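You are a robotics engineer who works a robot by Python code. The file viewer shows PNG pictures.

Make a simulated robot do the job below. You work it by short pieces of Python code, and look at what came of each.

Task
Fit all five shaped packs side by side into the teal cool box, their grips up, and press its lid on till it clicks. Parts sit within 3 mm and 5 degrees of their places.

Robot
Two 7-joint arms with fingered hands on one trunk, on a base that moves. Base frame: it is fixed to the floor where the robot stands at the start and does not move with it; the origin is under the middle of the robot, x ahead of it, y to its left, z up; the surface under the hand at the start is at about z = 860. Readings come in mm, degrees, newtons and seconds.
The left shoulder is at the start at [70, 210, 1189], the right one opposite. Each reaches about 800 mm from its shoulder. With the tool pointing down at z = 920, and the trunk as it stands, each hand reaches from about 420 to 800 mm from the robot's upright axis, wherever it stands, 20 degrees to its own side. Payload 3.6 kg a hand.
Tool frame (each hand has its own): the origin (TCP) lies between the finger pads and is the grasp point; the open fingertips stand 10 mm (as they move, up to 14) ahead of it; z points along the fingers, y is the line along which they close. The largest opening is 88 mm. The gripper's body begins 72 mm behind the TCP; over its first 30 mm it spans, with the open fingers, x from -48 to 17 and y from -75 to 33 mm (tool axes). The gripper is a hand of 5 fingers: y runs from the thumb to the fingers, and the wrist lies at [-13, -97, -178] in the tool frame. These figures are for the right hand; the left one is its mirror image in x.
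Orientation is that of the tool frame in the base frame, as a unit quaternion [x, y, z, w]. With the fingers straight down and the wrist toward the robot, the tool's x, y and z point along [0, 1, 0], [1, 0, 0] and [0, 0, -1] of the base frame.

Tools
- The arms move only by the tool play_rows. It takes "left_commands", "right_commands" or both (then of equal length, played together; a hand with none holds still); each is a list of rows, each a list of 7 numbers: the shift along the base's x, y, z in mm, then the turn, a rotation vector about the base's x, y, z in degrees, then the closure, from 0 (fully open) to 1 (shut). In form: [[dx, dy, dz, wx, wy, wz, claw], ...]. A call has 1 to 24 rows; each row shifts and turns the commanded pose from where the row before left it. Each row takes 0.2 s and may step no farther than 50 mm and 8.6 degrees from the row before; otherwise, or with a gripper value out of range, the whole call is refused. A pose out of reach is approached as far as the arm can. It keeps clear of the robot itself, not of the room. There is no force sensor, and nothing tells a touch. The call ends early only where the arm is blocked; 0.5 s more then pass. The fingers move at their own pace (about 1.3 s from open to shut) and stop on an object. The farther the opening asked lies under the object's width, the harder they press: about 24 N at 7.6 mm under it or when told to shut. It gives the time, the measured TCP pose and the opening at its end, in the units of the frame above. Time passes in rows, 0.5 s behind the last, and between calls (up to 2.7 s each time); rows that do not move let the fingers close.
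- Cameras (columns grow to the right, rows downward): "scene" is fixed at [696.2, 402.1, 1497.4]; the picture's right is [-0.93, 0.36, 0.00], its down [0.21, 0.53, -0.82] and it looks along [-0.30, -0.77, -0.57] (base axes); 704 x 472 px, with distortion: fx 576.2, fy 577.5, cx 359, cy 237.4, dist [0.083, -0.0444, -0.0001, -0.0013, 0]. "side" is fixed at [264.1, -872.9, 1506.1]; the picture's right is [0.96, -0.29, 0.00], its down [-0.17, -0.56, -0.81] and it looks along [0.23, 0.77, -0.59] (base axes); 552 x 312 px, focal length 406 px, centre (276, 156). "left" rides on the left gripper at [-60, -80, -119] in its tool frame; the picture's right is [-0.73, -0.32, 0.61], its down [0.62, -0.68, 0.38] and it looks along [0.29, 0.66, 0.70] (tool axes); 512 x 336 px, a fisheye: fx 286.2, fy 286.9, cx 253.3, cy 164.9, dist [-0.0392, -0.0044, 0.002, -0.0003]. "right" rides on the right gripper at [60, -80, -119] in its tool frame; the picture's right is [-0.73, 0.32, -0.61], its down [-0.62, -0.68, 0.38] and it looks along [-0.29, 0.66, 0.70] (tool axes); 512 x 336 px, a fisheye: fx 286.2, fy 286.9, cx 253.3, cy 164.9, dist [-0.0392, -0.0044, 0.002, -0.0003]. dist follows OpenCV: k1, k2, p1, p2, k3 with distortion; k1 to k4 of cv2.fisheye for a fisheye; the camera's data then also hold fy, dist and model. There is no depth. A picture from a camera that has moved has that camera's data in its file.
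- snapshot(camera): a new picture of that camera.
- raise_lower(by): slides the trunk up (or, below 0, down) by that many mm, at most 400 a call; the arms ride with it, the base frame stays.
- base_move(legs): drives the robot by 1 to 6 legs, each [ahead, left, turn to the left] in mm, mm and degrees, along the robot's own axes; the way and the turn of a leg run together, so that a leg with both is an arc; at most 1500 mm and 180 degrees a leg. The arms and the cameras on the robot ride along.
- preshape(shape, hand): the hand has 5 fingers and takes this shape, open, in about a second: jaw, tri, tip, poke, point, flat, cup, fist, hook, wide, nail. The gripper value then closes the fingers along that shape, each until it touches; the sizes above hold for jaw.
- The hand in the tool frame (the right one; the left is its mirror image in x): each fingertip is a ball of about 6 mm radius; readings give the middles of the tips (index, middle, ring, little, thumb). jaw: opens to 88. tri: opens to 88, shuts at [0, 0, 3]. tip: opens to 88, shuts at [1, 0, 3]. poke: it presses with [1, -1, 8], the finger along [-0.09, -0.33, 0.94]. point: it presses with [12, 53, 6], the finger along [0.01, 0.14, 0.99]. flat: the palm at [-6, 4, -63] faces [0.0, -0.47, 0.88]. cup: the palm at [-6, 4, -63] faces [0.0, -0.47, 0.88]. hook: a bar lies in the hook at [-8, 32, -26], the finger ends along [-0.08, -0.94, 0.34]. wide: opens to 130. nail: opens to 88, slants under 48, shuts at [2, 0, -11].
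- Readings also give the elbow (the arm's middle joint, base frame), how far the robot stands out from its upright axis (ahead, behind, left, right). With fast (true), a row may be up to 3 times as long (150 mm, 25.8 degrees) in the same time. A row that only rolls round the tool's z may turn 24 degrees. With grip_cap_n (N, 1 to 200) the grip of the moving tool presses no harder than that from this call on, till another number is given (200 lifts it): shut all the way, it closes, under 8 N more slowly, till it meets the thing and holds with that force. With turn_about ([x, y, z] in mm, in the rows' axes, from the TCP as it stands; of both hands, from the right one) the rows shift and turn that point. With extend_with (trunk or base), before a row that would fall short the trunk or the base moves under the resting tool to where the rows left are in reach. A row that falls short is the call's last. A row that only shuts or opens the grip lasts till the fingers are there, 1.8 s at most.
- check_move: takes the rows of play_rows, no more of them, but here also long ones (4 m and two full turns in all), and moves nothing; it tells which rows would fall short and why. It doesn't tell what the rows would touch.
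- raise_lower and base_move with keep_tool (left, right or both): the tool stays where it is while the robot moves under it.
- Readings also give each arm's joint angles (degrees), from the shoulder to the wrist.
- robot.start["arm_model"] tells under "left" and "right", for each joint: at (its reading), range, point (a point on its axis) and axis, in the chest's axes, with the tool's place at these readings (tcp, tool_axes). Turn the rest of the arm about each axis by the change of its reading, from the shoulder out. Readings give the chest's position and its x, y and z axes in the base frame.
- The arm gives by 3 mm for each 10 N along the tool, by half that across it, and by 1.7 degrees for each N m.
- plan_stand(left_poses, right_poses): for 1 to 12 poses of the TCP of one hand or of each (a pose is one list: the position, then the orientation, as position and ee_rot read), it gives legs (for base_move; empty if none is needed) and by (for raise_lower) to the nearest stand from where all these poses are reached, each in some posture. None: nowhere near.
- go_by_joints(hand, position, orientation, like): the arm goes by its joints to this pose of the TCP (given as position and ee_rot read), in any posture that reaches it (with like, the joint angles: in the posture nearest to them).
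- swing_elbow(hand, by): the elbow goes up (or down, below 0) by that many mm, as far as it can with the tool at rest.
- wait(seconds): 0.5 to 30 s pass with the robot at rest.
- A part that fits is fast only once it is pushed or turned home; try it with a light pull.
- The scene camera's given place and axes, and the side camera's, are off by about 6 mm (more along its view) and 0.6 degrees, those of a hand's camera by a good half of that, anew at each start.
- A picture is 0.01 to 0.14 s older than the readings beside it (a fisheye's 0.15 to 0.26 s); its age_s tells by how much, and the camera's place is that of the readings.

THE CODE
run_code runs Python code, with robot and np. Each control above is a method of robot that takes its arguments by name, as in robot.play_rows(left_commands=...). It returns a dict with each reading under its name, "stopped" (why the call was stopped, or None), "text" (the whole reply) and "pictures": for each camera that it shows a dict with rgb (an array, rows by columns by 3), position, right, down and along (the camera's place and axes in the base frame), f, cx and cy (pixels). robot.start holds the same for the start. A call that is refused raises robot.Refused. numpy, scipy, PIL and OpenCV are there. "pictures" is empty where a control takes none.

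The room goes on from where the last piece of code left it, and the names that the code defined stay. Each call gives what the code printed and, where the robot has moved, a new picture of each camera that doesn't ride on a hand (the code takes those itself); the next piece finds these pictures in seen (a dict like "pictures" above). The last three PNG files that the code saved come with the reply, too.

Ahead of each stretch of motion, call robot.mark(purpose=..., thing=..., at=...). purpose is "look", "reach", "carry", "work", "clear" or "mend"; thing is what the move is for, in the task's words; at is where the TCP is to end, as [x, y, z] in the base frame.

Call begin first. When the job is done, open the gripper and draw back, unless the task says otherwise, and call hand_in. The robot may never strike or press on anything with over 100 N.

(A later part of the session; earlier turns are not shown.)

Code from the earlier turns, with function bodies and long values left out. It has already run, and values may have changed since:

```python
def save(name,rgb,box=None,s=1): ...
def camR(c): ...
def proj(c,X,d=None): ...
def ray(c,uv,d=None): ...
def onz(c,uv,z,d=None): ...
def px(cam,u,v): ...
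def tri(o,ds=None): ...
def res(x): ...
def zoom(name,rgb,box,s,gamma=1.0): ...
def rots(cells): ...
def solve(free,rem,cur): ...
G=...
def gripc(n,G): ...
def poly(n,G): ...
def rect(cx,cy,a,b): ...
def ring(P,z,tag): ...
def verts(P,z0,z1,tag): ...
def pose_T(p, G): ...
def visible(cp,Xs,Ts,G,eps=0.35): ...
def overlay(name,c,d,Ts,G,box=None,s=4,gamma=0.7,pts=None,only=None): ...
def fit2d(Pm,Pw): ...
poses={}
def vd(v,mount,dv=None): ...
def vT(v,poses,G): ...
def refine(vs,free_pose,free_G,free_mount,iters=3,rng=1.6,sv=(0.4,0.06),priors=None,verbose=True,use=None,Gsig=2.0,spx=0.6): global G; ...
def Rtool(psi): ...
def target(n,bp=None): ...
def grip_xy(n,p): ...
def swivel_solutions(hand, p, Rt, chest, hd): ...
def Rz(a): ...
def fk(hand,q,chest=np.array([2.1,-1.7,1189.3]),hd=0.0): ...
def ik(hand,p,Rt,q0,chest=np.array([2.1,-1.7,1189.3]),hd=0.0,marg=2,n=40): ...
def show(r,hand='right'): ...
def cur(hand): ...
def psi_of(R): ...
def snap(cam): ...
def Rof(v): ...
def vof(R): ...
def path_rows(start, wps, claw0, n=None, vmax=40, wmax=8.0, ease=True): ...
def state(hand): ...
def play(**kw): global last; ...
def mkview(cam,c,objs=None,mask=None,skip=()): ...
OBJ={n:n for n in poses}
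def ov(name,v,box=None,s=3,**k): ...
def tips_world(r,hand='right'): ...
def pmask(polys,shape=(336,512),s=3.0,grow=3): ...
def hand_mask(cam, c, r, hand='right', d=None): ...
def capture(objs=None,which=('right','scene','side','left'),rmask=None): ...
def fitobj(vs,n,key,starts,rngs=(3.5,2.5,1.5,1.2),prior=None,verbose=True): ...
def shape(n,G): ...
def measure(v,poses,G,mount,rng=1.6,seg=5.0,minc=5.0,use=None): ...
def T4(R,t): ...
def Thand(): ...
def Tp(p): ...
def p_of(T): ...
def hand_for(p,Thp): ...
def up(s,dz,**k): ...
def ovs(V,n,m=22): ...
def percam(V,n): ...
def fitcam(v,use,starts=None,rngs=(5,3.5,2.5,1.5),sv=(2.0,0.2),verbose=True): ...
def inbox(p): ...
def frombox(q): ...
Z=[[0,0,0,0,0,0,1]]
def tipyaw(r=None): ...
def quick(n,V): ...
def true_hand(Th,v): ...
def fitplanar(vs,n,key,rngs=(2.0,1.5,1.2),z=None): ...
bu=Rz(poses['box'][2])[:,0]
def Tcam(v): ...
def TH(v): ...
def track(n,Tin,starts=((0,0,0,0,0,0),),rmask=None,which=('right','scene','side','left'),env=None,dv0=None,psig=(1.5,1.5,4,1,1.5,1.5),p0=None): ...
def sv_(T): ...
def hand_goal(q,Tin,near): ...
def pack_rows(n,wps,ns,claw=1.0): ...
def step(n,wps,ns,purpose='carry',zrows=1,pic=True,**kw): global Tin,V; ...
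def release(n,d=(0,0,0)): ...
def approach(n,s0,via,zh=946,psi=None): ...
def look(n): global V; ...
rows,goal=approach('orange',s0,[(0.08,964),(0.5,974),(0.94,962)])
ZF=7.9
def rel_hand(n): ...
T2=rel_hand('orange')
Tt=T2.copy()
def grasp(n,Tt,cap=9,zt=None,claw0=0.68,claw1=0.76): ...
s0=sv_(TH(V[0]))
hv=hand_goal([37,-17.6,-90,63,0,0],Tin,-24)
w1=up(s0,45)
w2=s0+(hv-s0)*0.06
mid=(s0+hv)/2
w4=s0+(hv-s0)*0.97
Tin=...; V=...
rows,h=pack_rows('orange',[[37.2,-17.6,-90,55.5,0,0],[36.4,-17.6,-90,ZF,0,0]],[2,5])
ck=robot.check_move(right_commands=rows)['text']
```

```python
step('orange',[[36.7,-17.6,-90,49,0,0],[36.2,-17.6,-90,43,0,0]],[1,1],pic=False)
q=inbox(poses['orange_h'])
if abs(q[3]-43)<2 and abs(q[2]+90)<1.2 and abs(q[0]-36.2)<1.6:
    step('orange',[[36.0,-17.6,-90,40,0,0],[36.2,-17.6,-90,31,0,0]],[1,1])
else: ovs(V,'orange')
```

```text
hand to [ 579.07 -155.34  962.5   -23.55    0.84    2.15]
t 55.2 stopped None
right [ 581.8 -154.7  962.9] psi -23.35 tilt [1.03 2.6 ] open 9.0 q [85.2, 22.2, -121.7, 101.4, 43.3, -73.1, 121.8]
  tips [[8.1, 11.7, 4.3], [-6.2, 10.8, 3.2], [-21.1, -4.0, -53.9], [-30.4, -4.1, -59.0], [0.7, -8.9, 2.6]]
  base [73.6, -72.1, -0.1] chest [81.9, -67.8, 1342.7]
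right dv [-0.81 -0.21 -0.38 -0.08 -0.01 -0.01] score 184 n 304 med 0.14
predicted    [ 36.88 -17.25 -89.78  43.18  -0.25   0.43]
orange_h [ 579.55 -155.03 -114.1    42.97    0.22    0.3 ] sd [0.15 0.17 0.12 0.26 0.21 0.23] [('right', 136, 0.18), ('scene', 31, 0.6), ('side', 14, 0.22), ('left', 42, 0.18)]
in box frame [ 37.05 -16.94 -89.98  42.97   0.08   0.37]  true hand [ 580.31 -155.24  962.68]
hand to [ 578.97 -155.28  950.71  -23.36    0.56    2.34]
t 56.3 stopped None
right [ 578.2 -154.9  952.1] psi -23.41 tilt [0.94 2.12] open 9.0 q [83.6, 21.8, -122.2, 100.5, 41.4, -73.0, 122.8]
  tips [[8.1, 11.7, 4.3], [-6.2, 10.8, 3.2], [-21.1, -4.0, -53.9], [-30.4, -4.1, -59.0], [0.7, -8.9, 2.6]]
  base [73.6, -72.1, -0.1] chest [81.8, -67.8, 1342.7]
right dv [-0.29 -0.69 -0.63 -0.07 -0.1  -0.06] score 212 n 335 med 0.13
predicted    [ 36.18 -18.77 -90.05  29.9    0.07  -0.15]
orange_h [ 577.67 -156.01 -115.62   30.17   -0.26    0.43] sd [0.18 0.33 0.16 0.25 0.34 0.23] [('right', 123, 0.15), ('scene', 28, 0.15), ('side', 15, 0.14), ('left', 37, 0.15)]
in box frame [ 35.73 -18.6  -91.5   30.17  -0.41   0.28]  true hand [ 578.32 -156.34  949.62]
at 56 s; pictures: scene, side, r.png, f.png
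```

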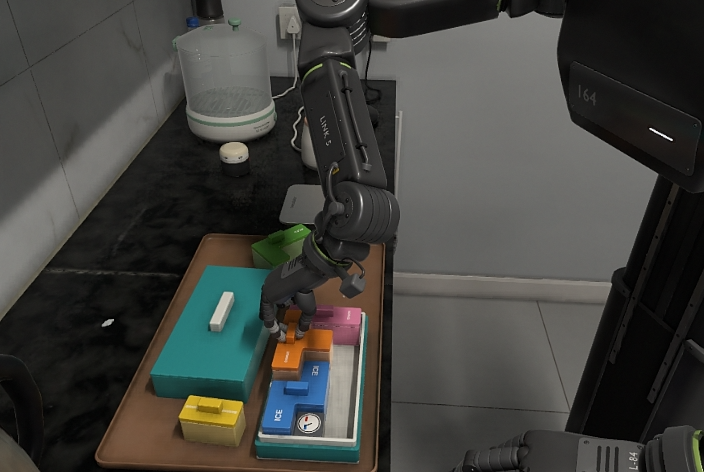

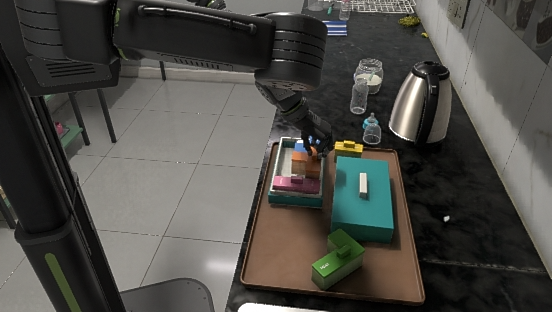

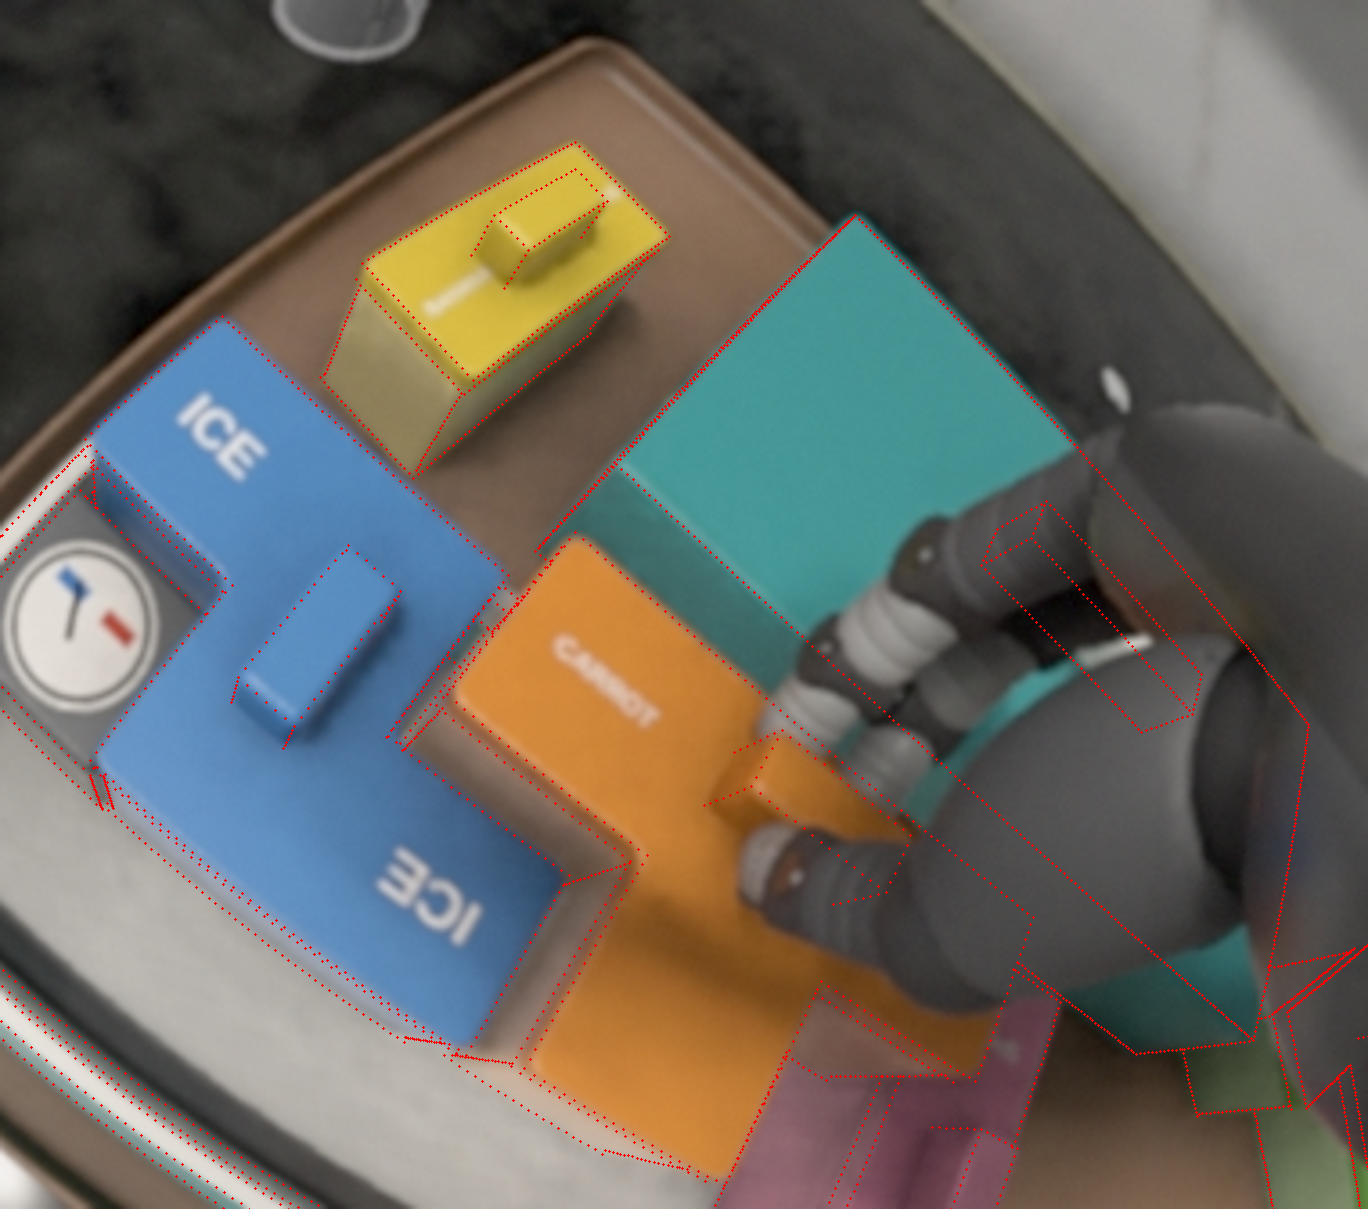

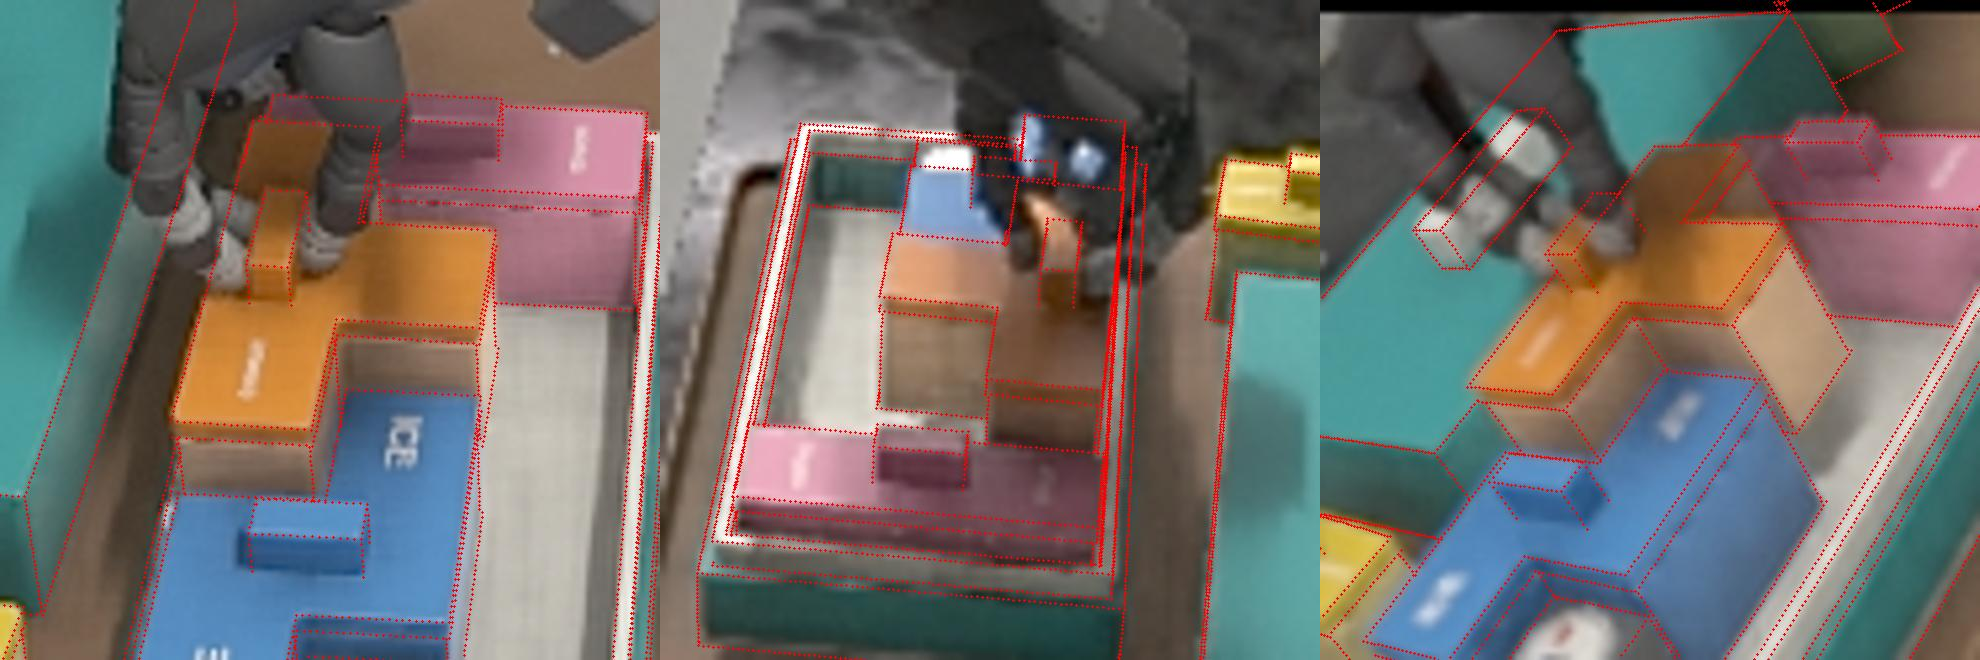

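```python
step('orange',[[36.6,-17.4,-90,17,0,0],[36.7,-17.4,-90,ZF,0,0]],[2,2])
```

```text
hand to [ 579.31 -155.87  927.34  -21.9     0.77    1.77]
t 58.0 stopped None
right [ 578.1 -153.5  928.3] psi -22.01 tilt [1.01 2.2 ] open 9.5 q [81.9, 20.7, -123.8, 98.1, 39.4, -70.3, 123.2]
  tips [[7.7, 10.6, 3.4], [-6.2, 10.8, 3.2], [-21.1, -4.0, -53.9], [-30.4, -4.1, -59.0], [0.7, -8.9, 2.6]]
  base [73.6, -72.1, -0.1] chest [81.0, -67.2, 1339.4]
right dv [-0.01  0.43 -1.35 -0.04 -0.    0.03] score 227 n 377 med 0.21
predicted    [ 34.91 -17.16 -90.08   7.85  -0.24   0.37]
orange_h [ 577.7  -154.46 -114.45    8.02    0.05   -0.02] sd [0.22 0.4  0.22 0.27 0.37 0.25] [('right', 116, 0.26), ('scene', 16, 0.22), ('side', 8, 0.31), ('left', 25, 0.18)]
in box frame [ 35.13 -17.18 -90.32   8.02   0.05  -0.  ]  true hand [ 578.18 -154.86  927.3 ]
at 58 s; pictures: scene, side, r.png, f.png
```

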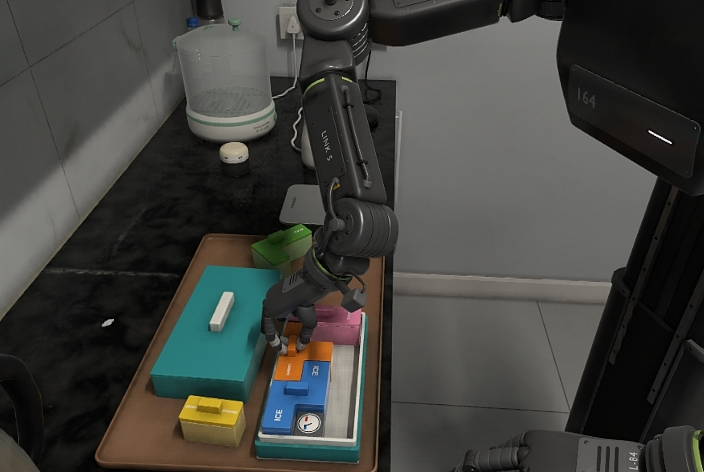

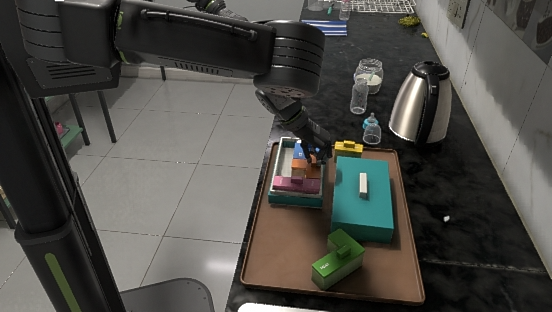

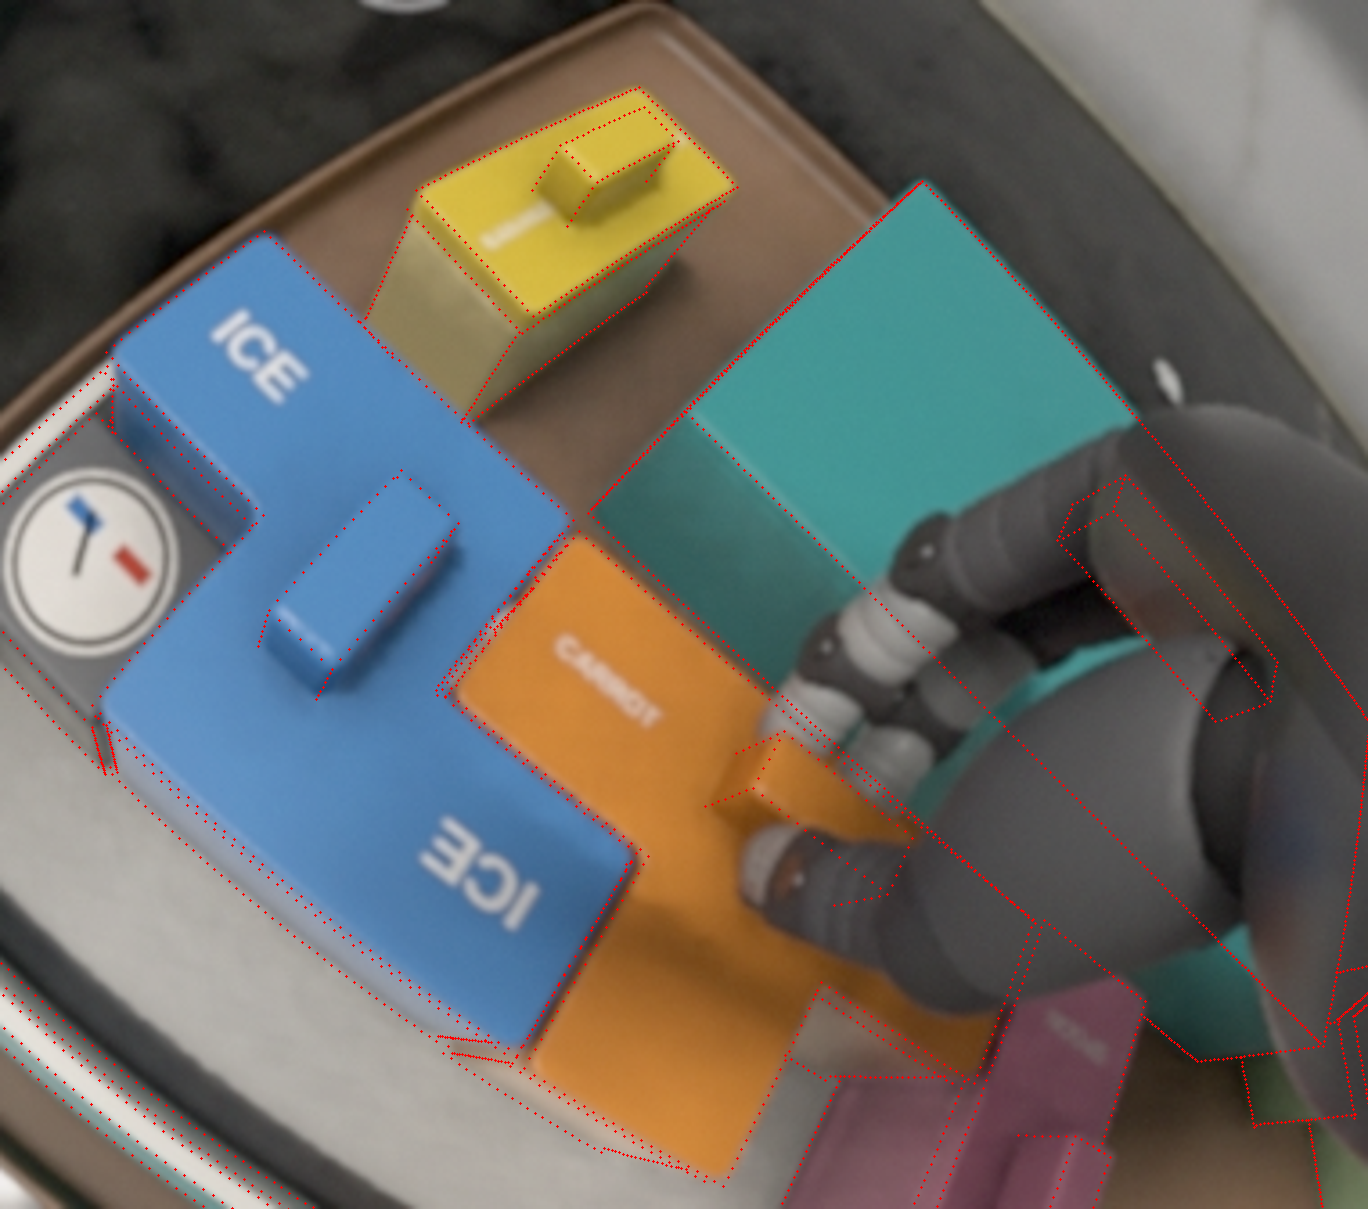

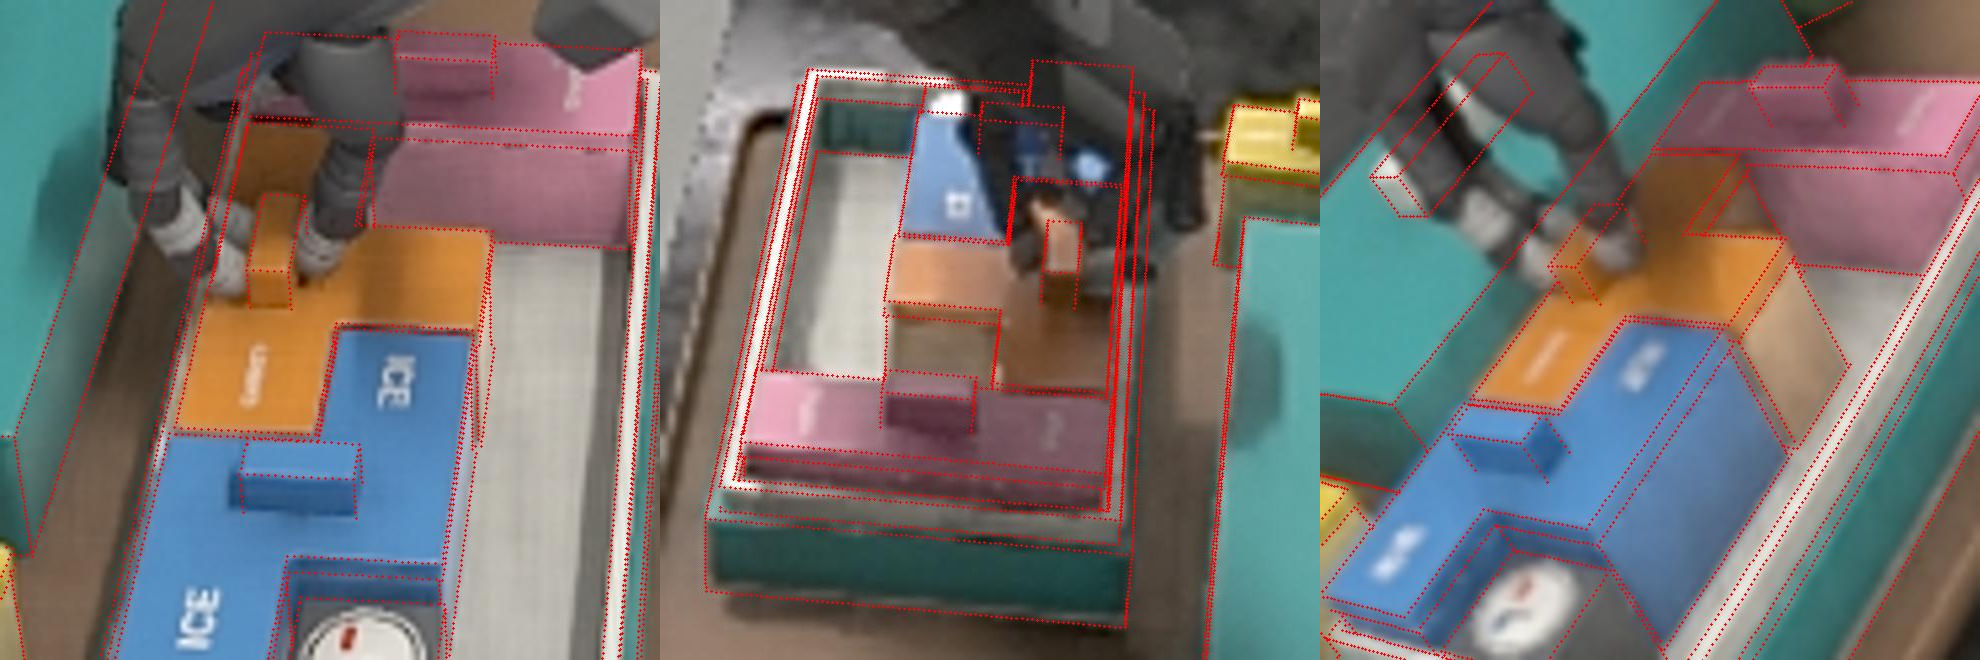

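```python
d=1.9*bu+[0,0,-0.2];s0=sv_(TH(V[0]));s0[:3]+=d+[0,0,10]
play(right_commands=release('orange',d))
poses['orange_in']=frombox(np.array([36.5,-17.2,-90.2,7.9,0,0]));OBJ['orange']='orange_in'
rows,goal=approach('green',s0,[(0.03,962),(0.5,976),(0.96,962)])
ck=robot.check_move(right_commands=rows)['text'];print(len(rows),ck)
if ck.startswith('every row'):
    robot.mark(purpose='reach',thing='green pack',at=[float(x) for x in goal[:3]])
    play(right_commands=rows)
    Tt=look('green');T2=rel_hand('green')
```

```text
t 59.9 stopped None
right [ 583.1 -153.8  939.5] psi -22.01 tilt [1.01 2.2 ] open 26.7 q [83.0, 21.3, -123.1, 99.0, 40.4, -70.8, 122.3]
  tips [[7.0, 18.0, 3.3], [-6.3, 19.3, 3.0], [-20.6, -6.1, -48.4], [-31.2, -6.9, -51.8], [0.0, -20.5, 2.3]]
  base [73.6, -72.1, -0.1] chest [80.7, -67.3, 1339.4]
19 every row is in reach
right fingertips at the last pose, as now bent (base frame): [[523.0, -408.0, 944.0], [536.0, -403.0, 943.0], [558.0, -422.0, 994.0], [568.0, -419.0, 998.0], [543.0, -442.0, 944.0]]
t 64.9 stopped None
right [ 535.1 -424.6  946.2] psi 109.70 tilt [0.05 0.36] open 28.3 q [73.5, 56.3, -107.8, 64.8, 134.0, -71.0, -118.6]
  tips [[6.8, 21.0, 3.2], [-7.0, 20.1, 3.1], [-20.4, -5.9, -46.8], [-31.2, -6.9, -51.8], [0.0, -20.5, 2.3]]
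  base [73.6, -72.1, -0.1] chest [80.4, -68.0, 1342.2]
right dv [-0.8   1.09 -0.35 -0.08  0.12 -0.12] score 100 n 227 med 0.26
orange_in [ 579.33 -155.08 -114.1     7.53    0.     -0.  ] sd [0.24 0.55 0.39 0.47 0.05 0.05] [('right', 1, 0.45), ('scene', 36, 0.16), ('left', 33, 0.14)]
    orange in box [ 36.86 -17.08 -89.97   7.53   0.    -0.  ]
pink_in [ 515.92 -206.72  -24.9     7.91   -0.     -0.  ] sd [0.4  0.3  0.46 0.17 0.05 0.05] [('right', 20, 0.14), ('scene', 38, 0.23), ('left', 24, 0.16)]
    pink in box [  0.1  -90.13  -0.77   7.91  -0.    -0.  ]
blue_in [591.72 -82.04 -24.47   7.76  -0.01  -0.  ] sd [0.19 0.38 0.35 0.35 0.05 0.05] [('right', 3, 0.01), ('scene', 43, 0.17), ('left', 38, 0.21)]
    blue in box [18.32 54.65 -0.34  7.76 -0.01 -0.01]
true hand [ 534.37 -423.15  947.12  109.59   -0.02    0.39]
right dv [-0.99  0.75 -0.35  0.    0.01 -0.  ] score 46 n 109 med 0.35
by green [ 534.21 -423.26  947.32  109.71    0.07    0.29] reading [ 535.1  -424.6   946.2   109.7     0.05    0.36]
at 65 s; pictures: scene, side, r.png, s.png
```

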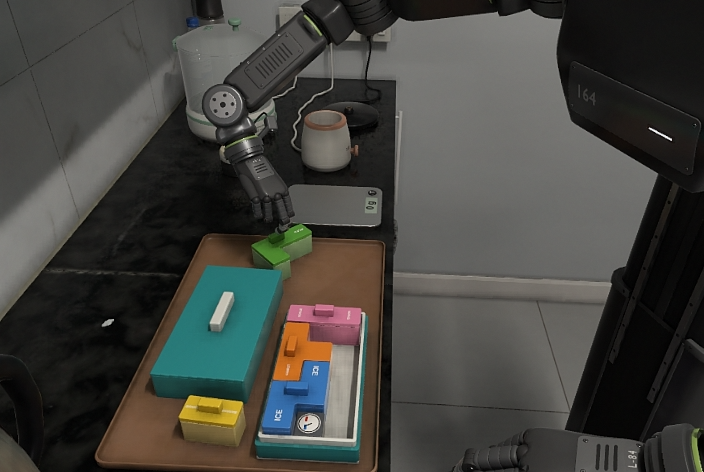

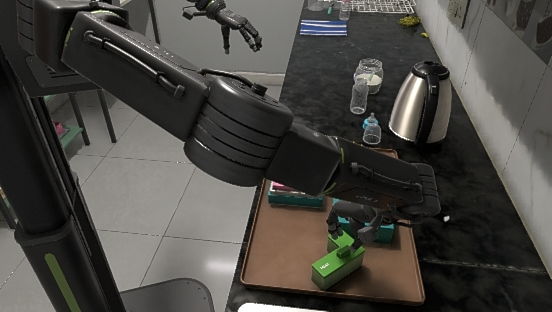

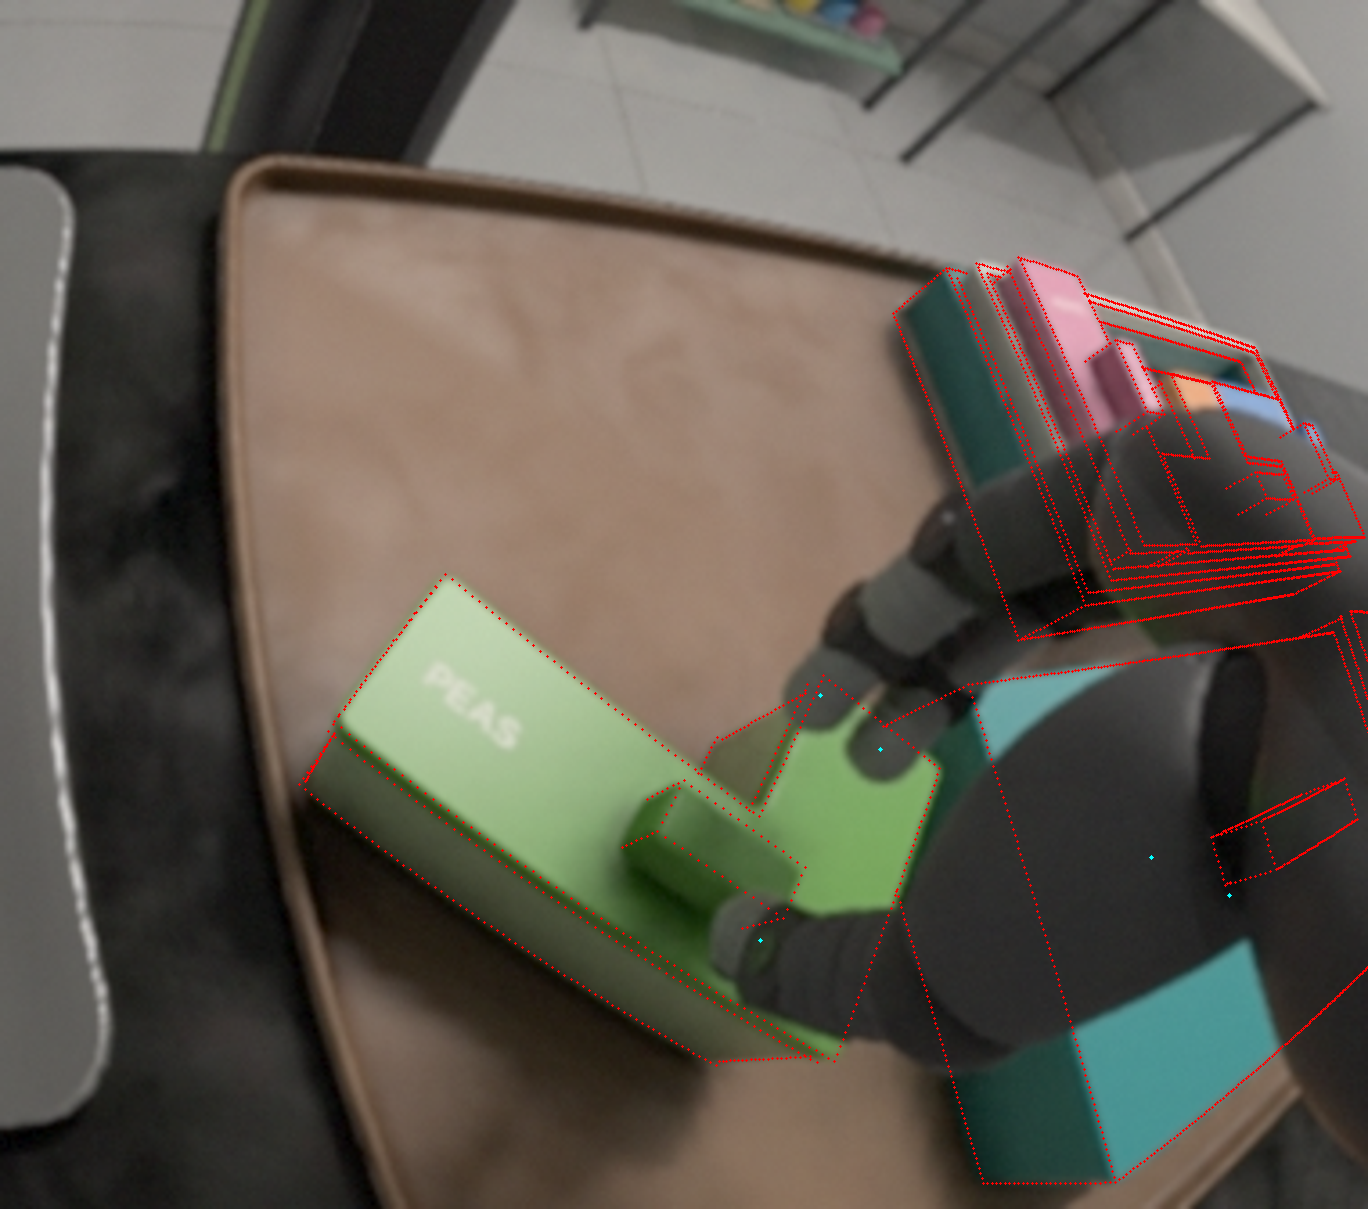

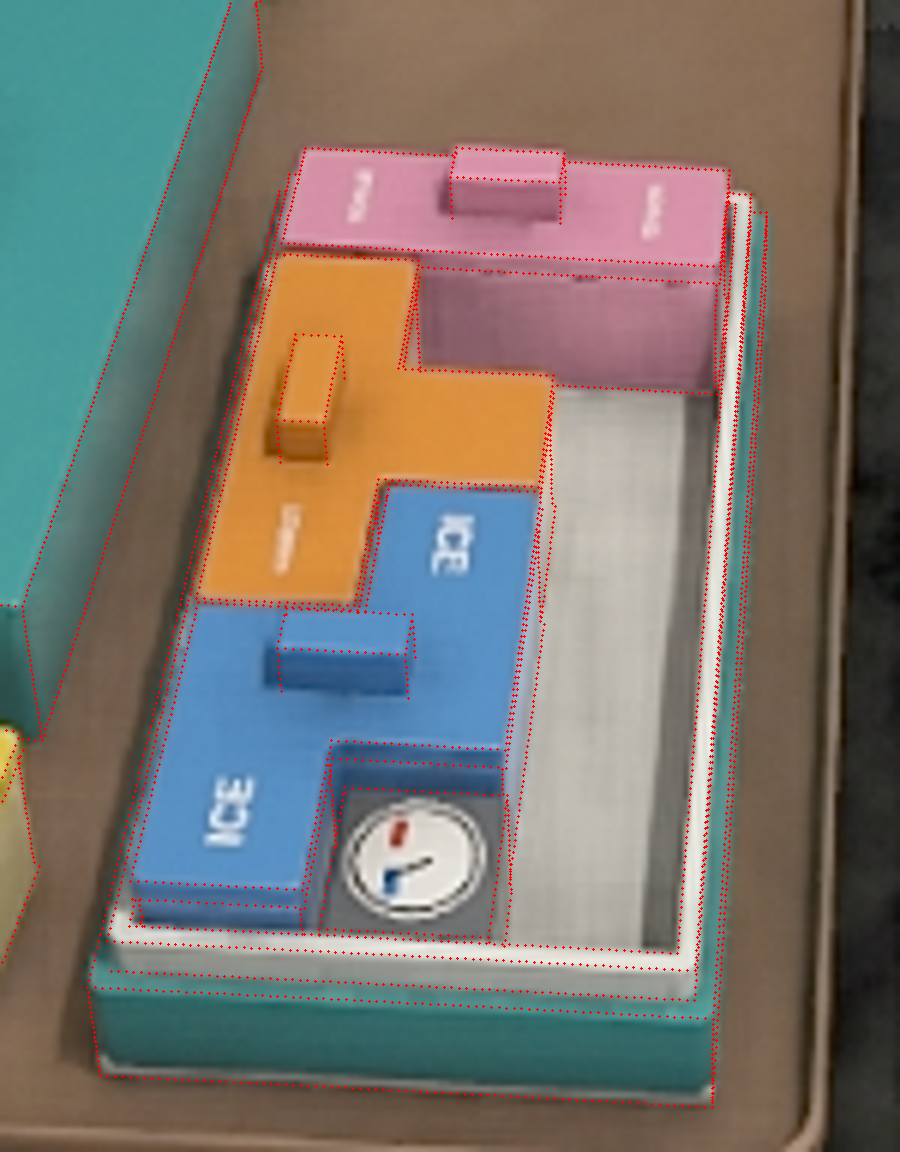

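```python
G['g_green_y']=0.3;G['g_green_x']=10.8
Tt=T2.copy();Tt[2,3]=0.55*T2[2,3]+0.45*(0.5*cur('right')[0][2]+0.5*goal[2]+0.4);print(Tt[:3,3])
grasp('green',Tt)
V,Tin=track('green',np.eye(4),dv0=V[0]['dv'],p0=np.r_[poses['green'],0,0,0],starts=[(0,0,a,0,0,0) for a in(-5,0,5)],psig=(3,3,8,1,2,2));print(poses['green']);ovs(V[:3],'green')
```

```text
[ 534.21 -423.26  946.95]
t 68.4 stopped None
right [ 535.6 -425.8  918.8] psi 109.70 tilt [-0.15  0.21] open 7.5 q [69.3, 53.7, -106.6, 60.2, 134.5, -69.9, -121.7]
  tips [[7.8, 8.4, 3.1], [-7.9, 9.8, 3.0], [-20.3, -4.2, -53.6], [-31.2, -4.0, -59.3], [0.3, -10.9, 2.0]]
  base [73.6, -72.1, -0.1] chest [80.4, -68.3, 1342.2]
tipyaw 5.0956999195586095
right dv [-1.23  1.09  0.11 -0.05  0.07  0.03] score 49 n 111 med 0.33
predicted    [  97.65 -289.72   43.74    0.      0.      0.  ]
green_h [ 524.52 -430.23   19.7    -0.38   -1.24   -0.96] sd [0.34 0.42 0.26 0.27 0.43 0.42] [('right', 50, 0.17), ('scene', 42, 0.14), ('side', 29, 0.4), ('left', 1, 0.72)]
in box frame [  99.31 -290.6    43.82   -0.38   -0.74   -1.39]  true hand [ 534.3  -424.24  919.13]
[ 523.37 -428.75   19.61]
at 68 s; pictures: scene, side, r.png, f.png
```

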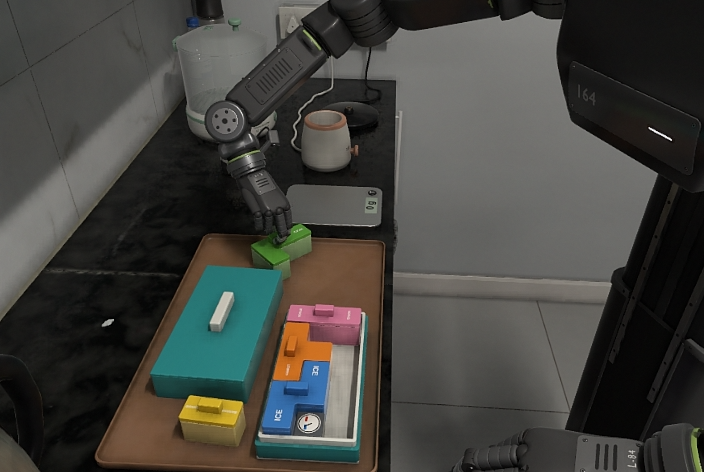

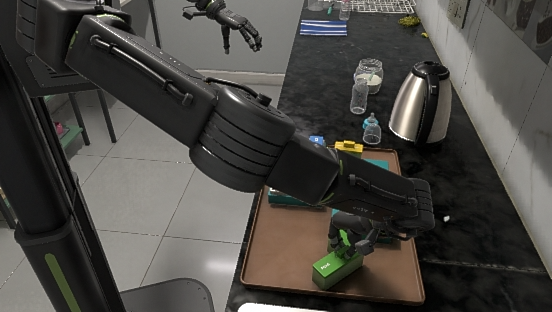

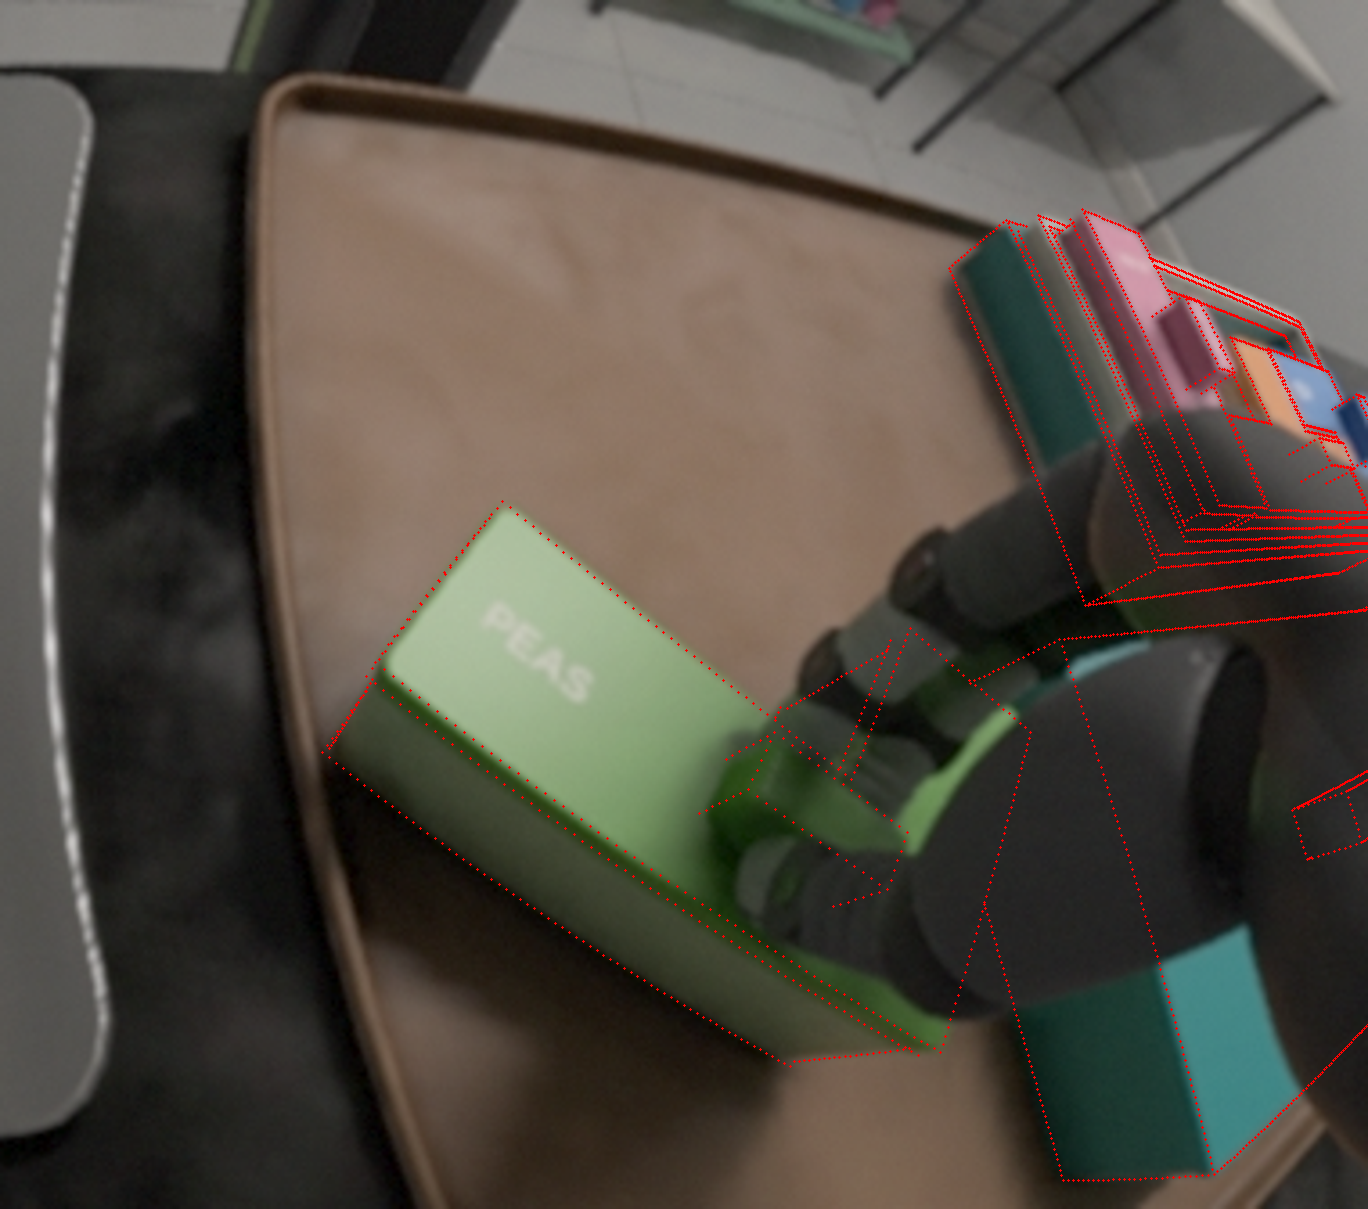

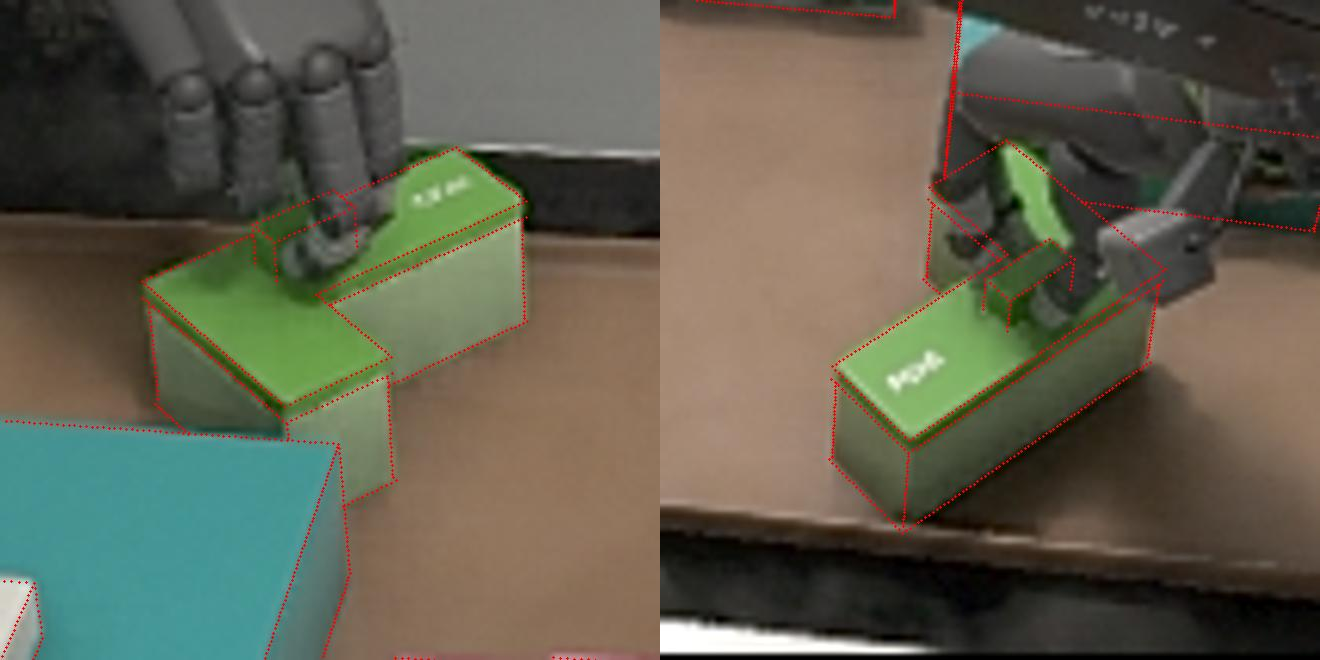

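```python
Tin=np.linalg.inv(TH(V[0]))@Tp([524.3,-429.6,19.7,0,0,0])
s0=sv_(TH(V[0]));hv=hand_goal([-36.5,-17.5,-90,64,0,0],Tin,-24);print(s0,hv)
w1=up(s0,42);w2=s0+(hv-s0)*0.07;w2[2]=990;mid=(s0+hv)/2;mid[2]=1004;w4=s0+(hv-s0)*0.97;w4[2]=998;w4[3:]=hv[3:]
rows=path_rows(s0,[[*w,1] for w in (w1,w2,mid,w4,hv)],1.0,vmax=36,wmax=8.0)
ck=robot.check_move(right_commands=rows)['text'];print(len(rows),ck)
if ck.startswith('every row'):
    robot.mark(purpose='carry',thing='green pack',at=[float(x) for x in hv[:3]])
    play(right_commands=(rows+Z*2)[:24]);print('tipyaw',tipyaw())
    V,Tin=track('green',Tin,starts=[(0,0,a,0,0,0) for a in(-8,-4,0,4,8)],psig=(3,3,8,2,4,4));percam(V,'green');ovs(V,'green')
```

```text
[ 534.3  -424.24  919.13  109.76   -0.1     0.05] [ 509.15 -136.4   983.13  -24.07    0.1     0.04]
20 every row is in reach
right fingertips at the last pose, as now bent (base frame): [[521.0, -134.0, 981.0], [516.0, -148.0, 981.0], [497.0, -154.0, 1038.0], [493.0, -163.0, 1043.0], [500.0, -132.0, 982.0]]
t 73.0 stopped None
right [ 508.5 -136.8  984.4] psi -23.99 tilt [ 0.22 -0.13] open 8.4 q [96.1, 13.4, -132.9, 117.5, 46.4, -78.7, 144.1]
  tips [[7.8, 8.4, 3.1], [-7.9, 9.8, 3.0], [-21.0, -3.3, -54.5], [-31.2, -4.0, -59.3], [0.5, -9.6, 1.7]]
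  base [73.6, -72.1, -0.1] chest [80.2, -67.8, 1340.5]
tipyaw 5.0956999195586095
right dv [-1.16 -0.03 -0.56 -0.19  0.02 -0.02] score 256 n 420 med 0.25
predicted    [-36.95 -19.13 -89.99  65.04  -0.11  -0.24]
green_h [ 508.38 -123.58 -113.67   64.2     3.17    2.67] sd [0.13 0.26 0.12 0.25 0.22 0.16] [('right', 124, 0.15), ('scene', 39, 0.19), ('side', 15, 0.45), ('left', 44, 0.2)]
in box frame [-40.77 -17.33 -89.54  64.2    1.8    3.73]  true hand [ 507.91 -137.52  984.19]
right 0.23 green_h [ 508.18 -123.01 -113.34   65.75    3.65    2.15] sd [0.14 0.26 0.18 0.36 0.37 0.21] [('right', 133, 0.16)]
scene 0.04 green_h [ 508.5  -123.31 -113.56   64.36    3.14    2.56] sd [0.66 1.19 0.45 1.2  0.39 0.9 ] [('scene', 38, 0.17)]
side 0.02 green_h [ 508.25 -123.83 -113.61   64.02    3.99    2.4 ] sd [1.78 1.78 2.03 1.35 1.73 1.86] [('side', 15, 0.17)]
left 0.2 green_h [ 508.17 -123.53 -114.55   64.35    2.94    2.24] sd [0.65 1.33 0.68 0.87 0.61 0.7 ] [('left', 45, 0.09)]
at 73 s; pictures: scene, side, r.png, f.png
```

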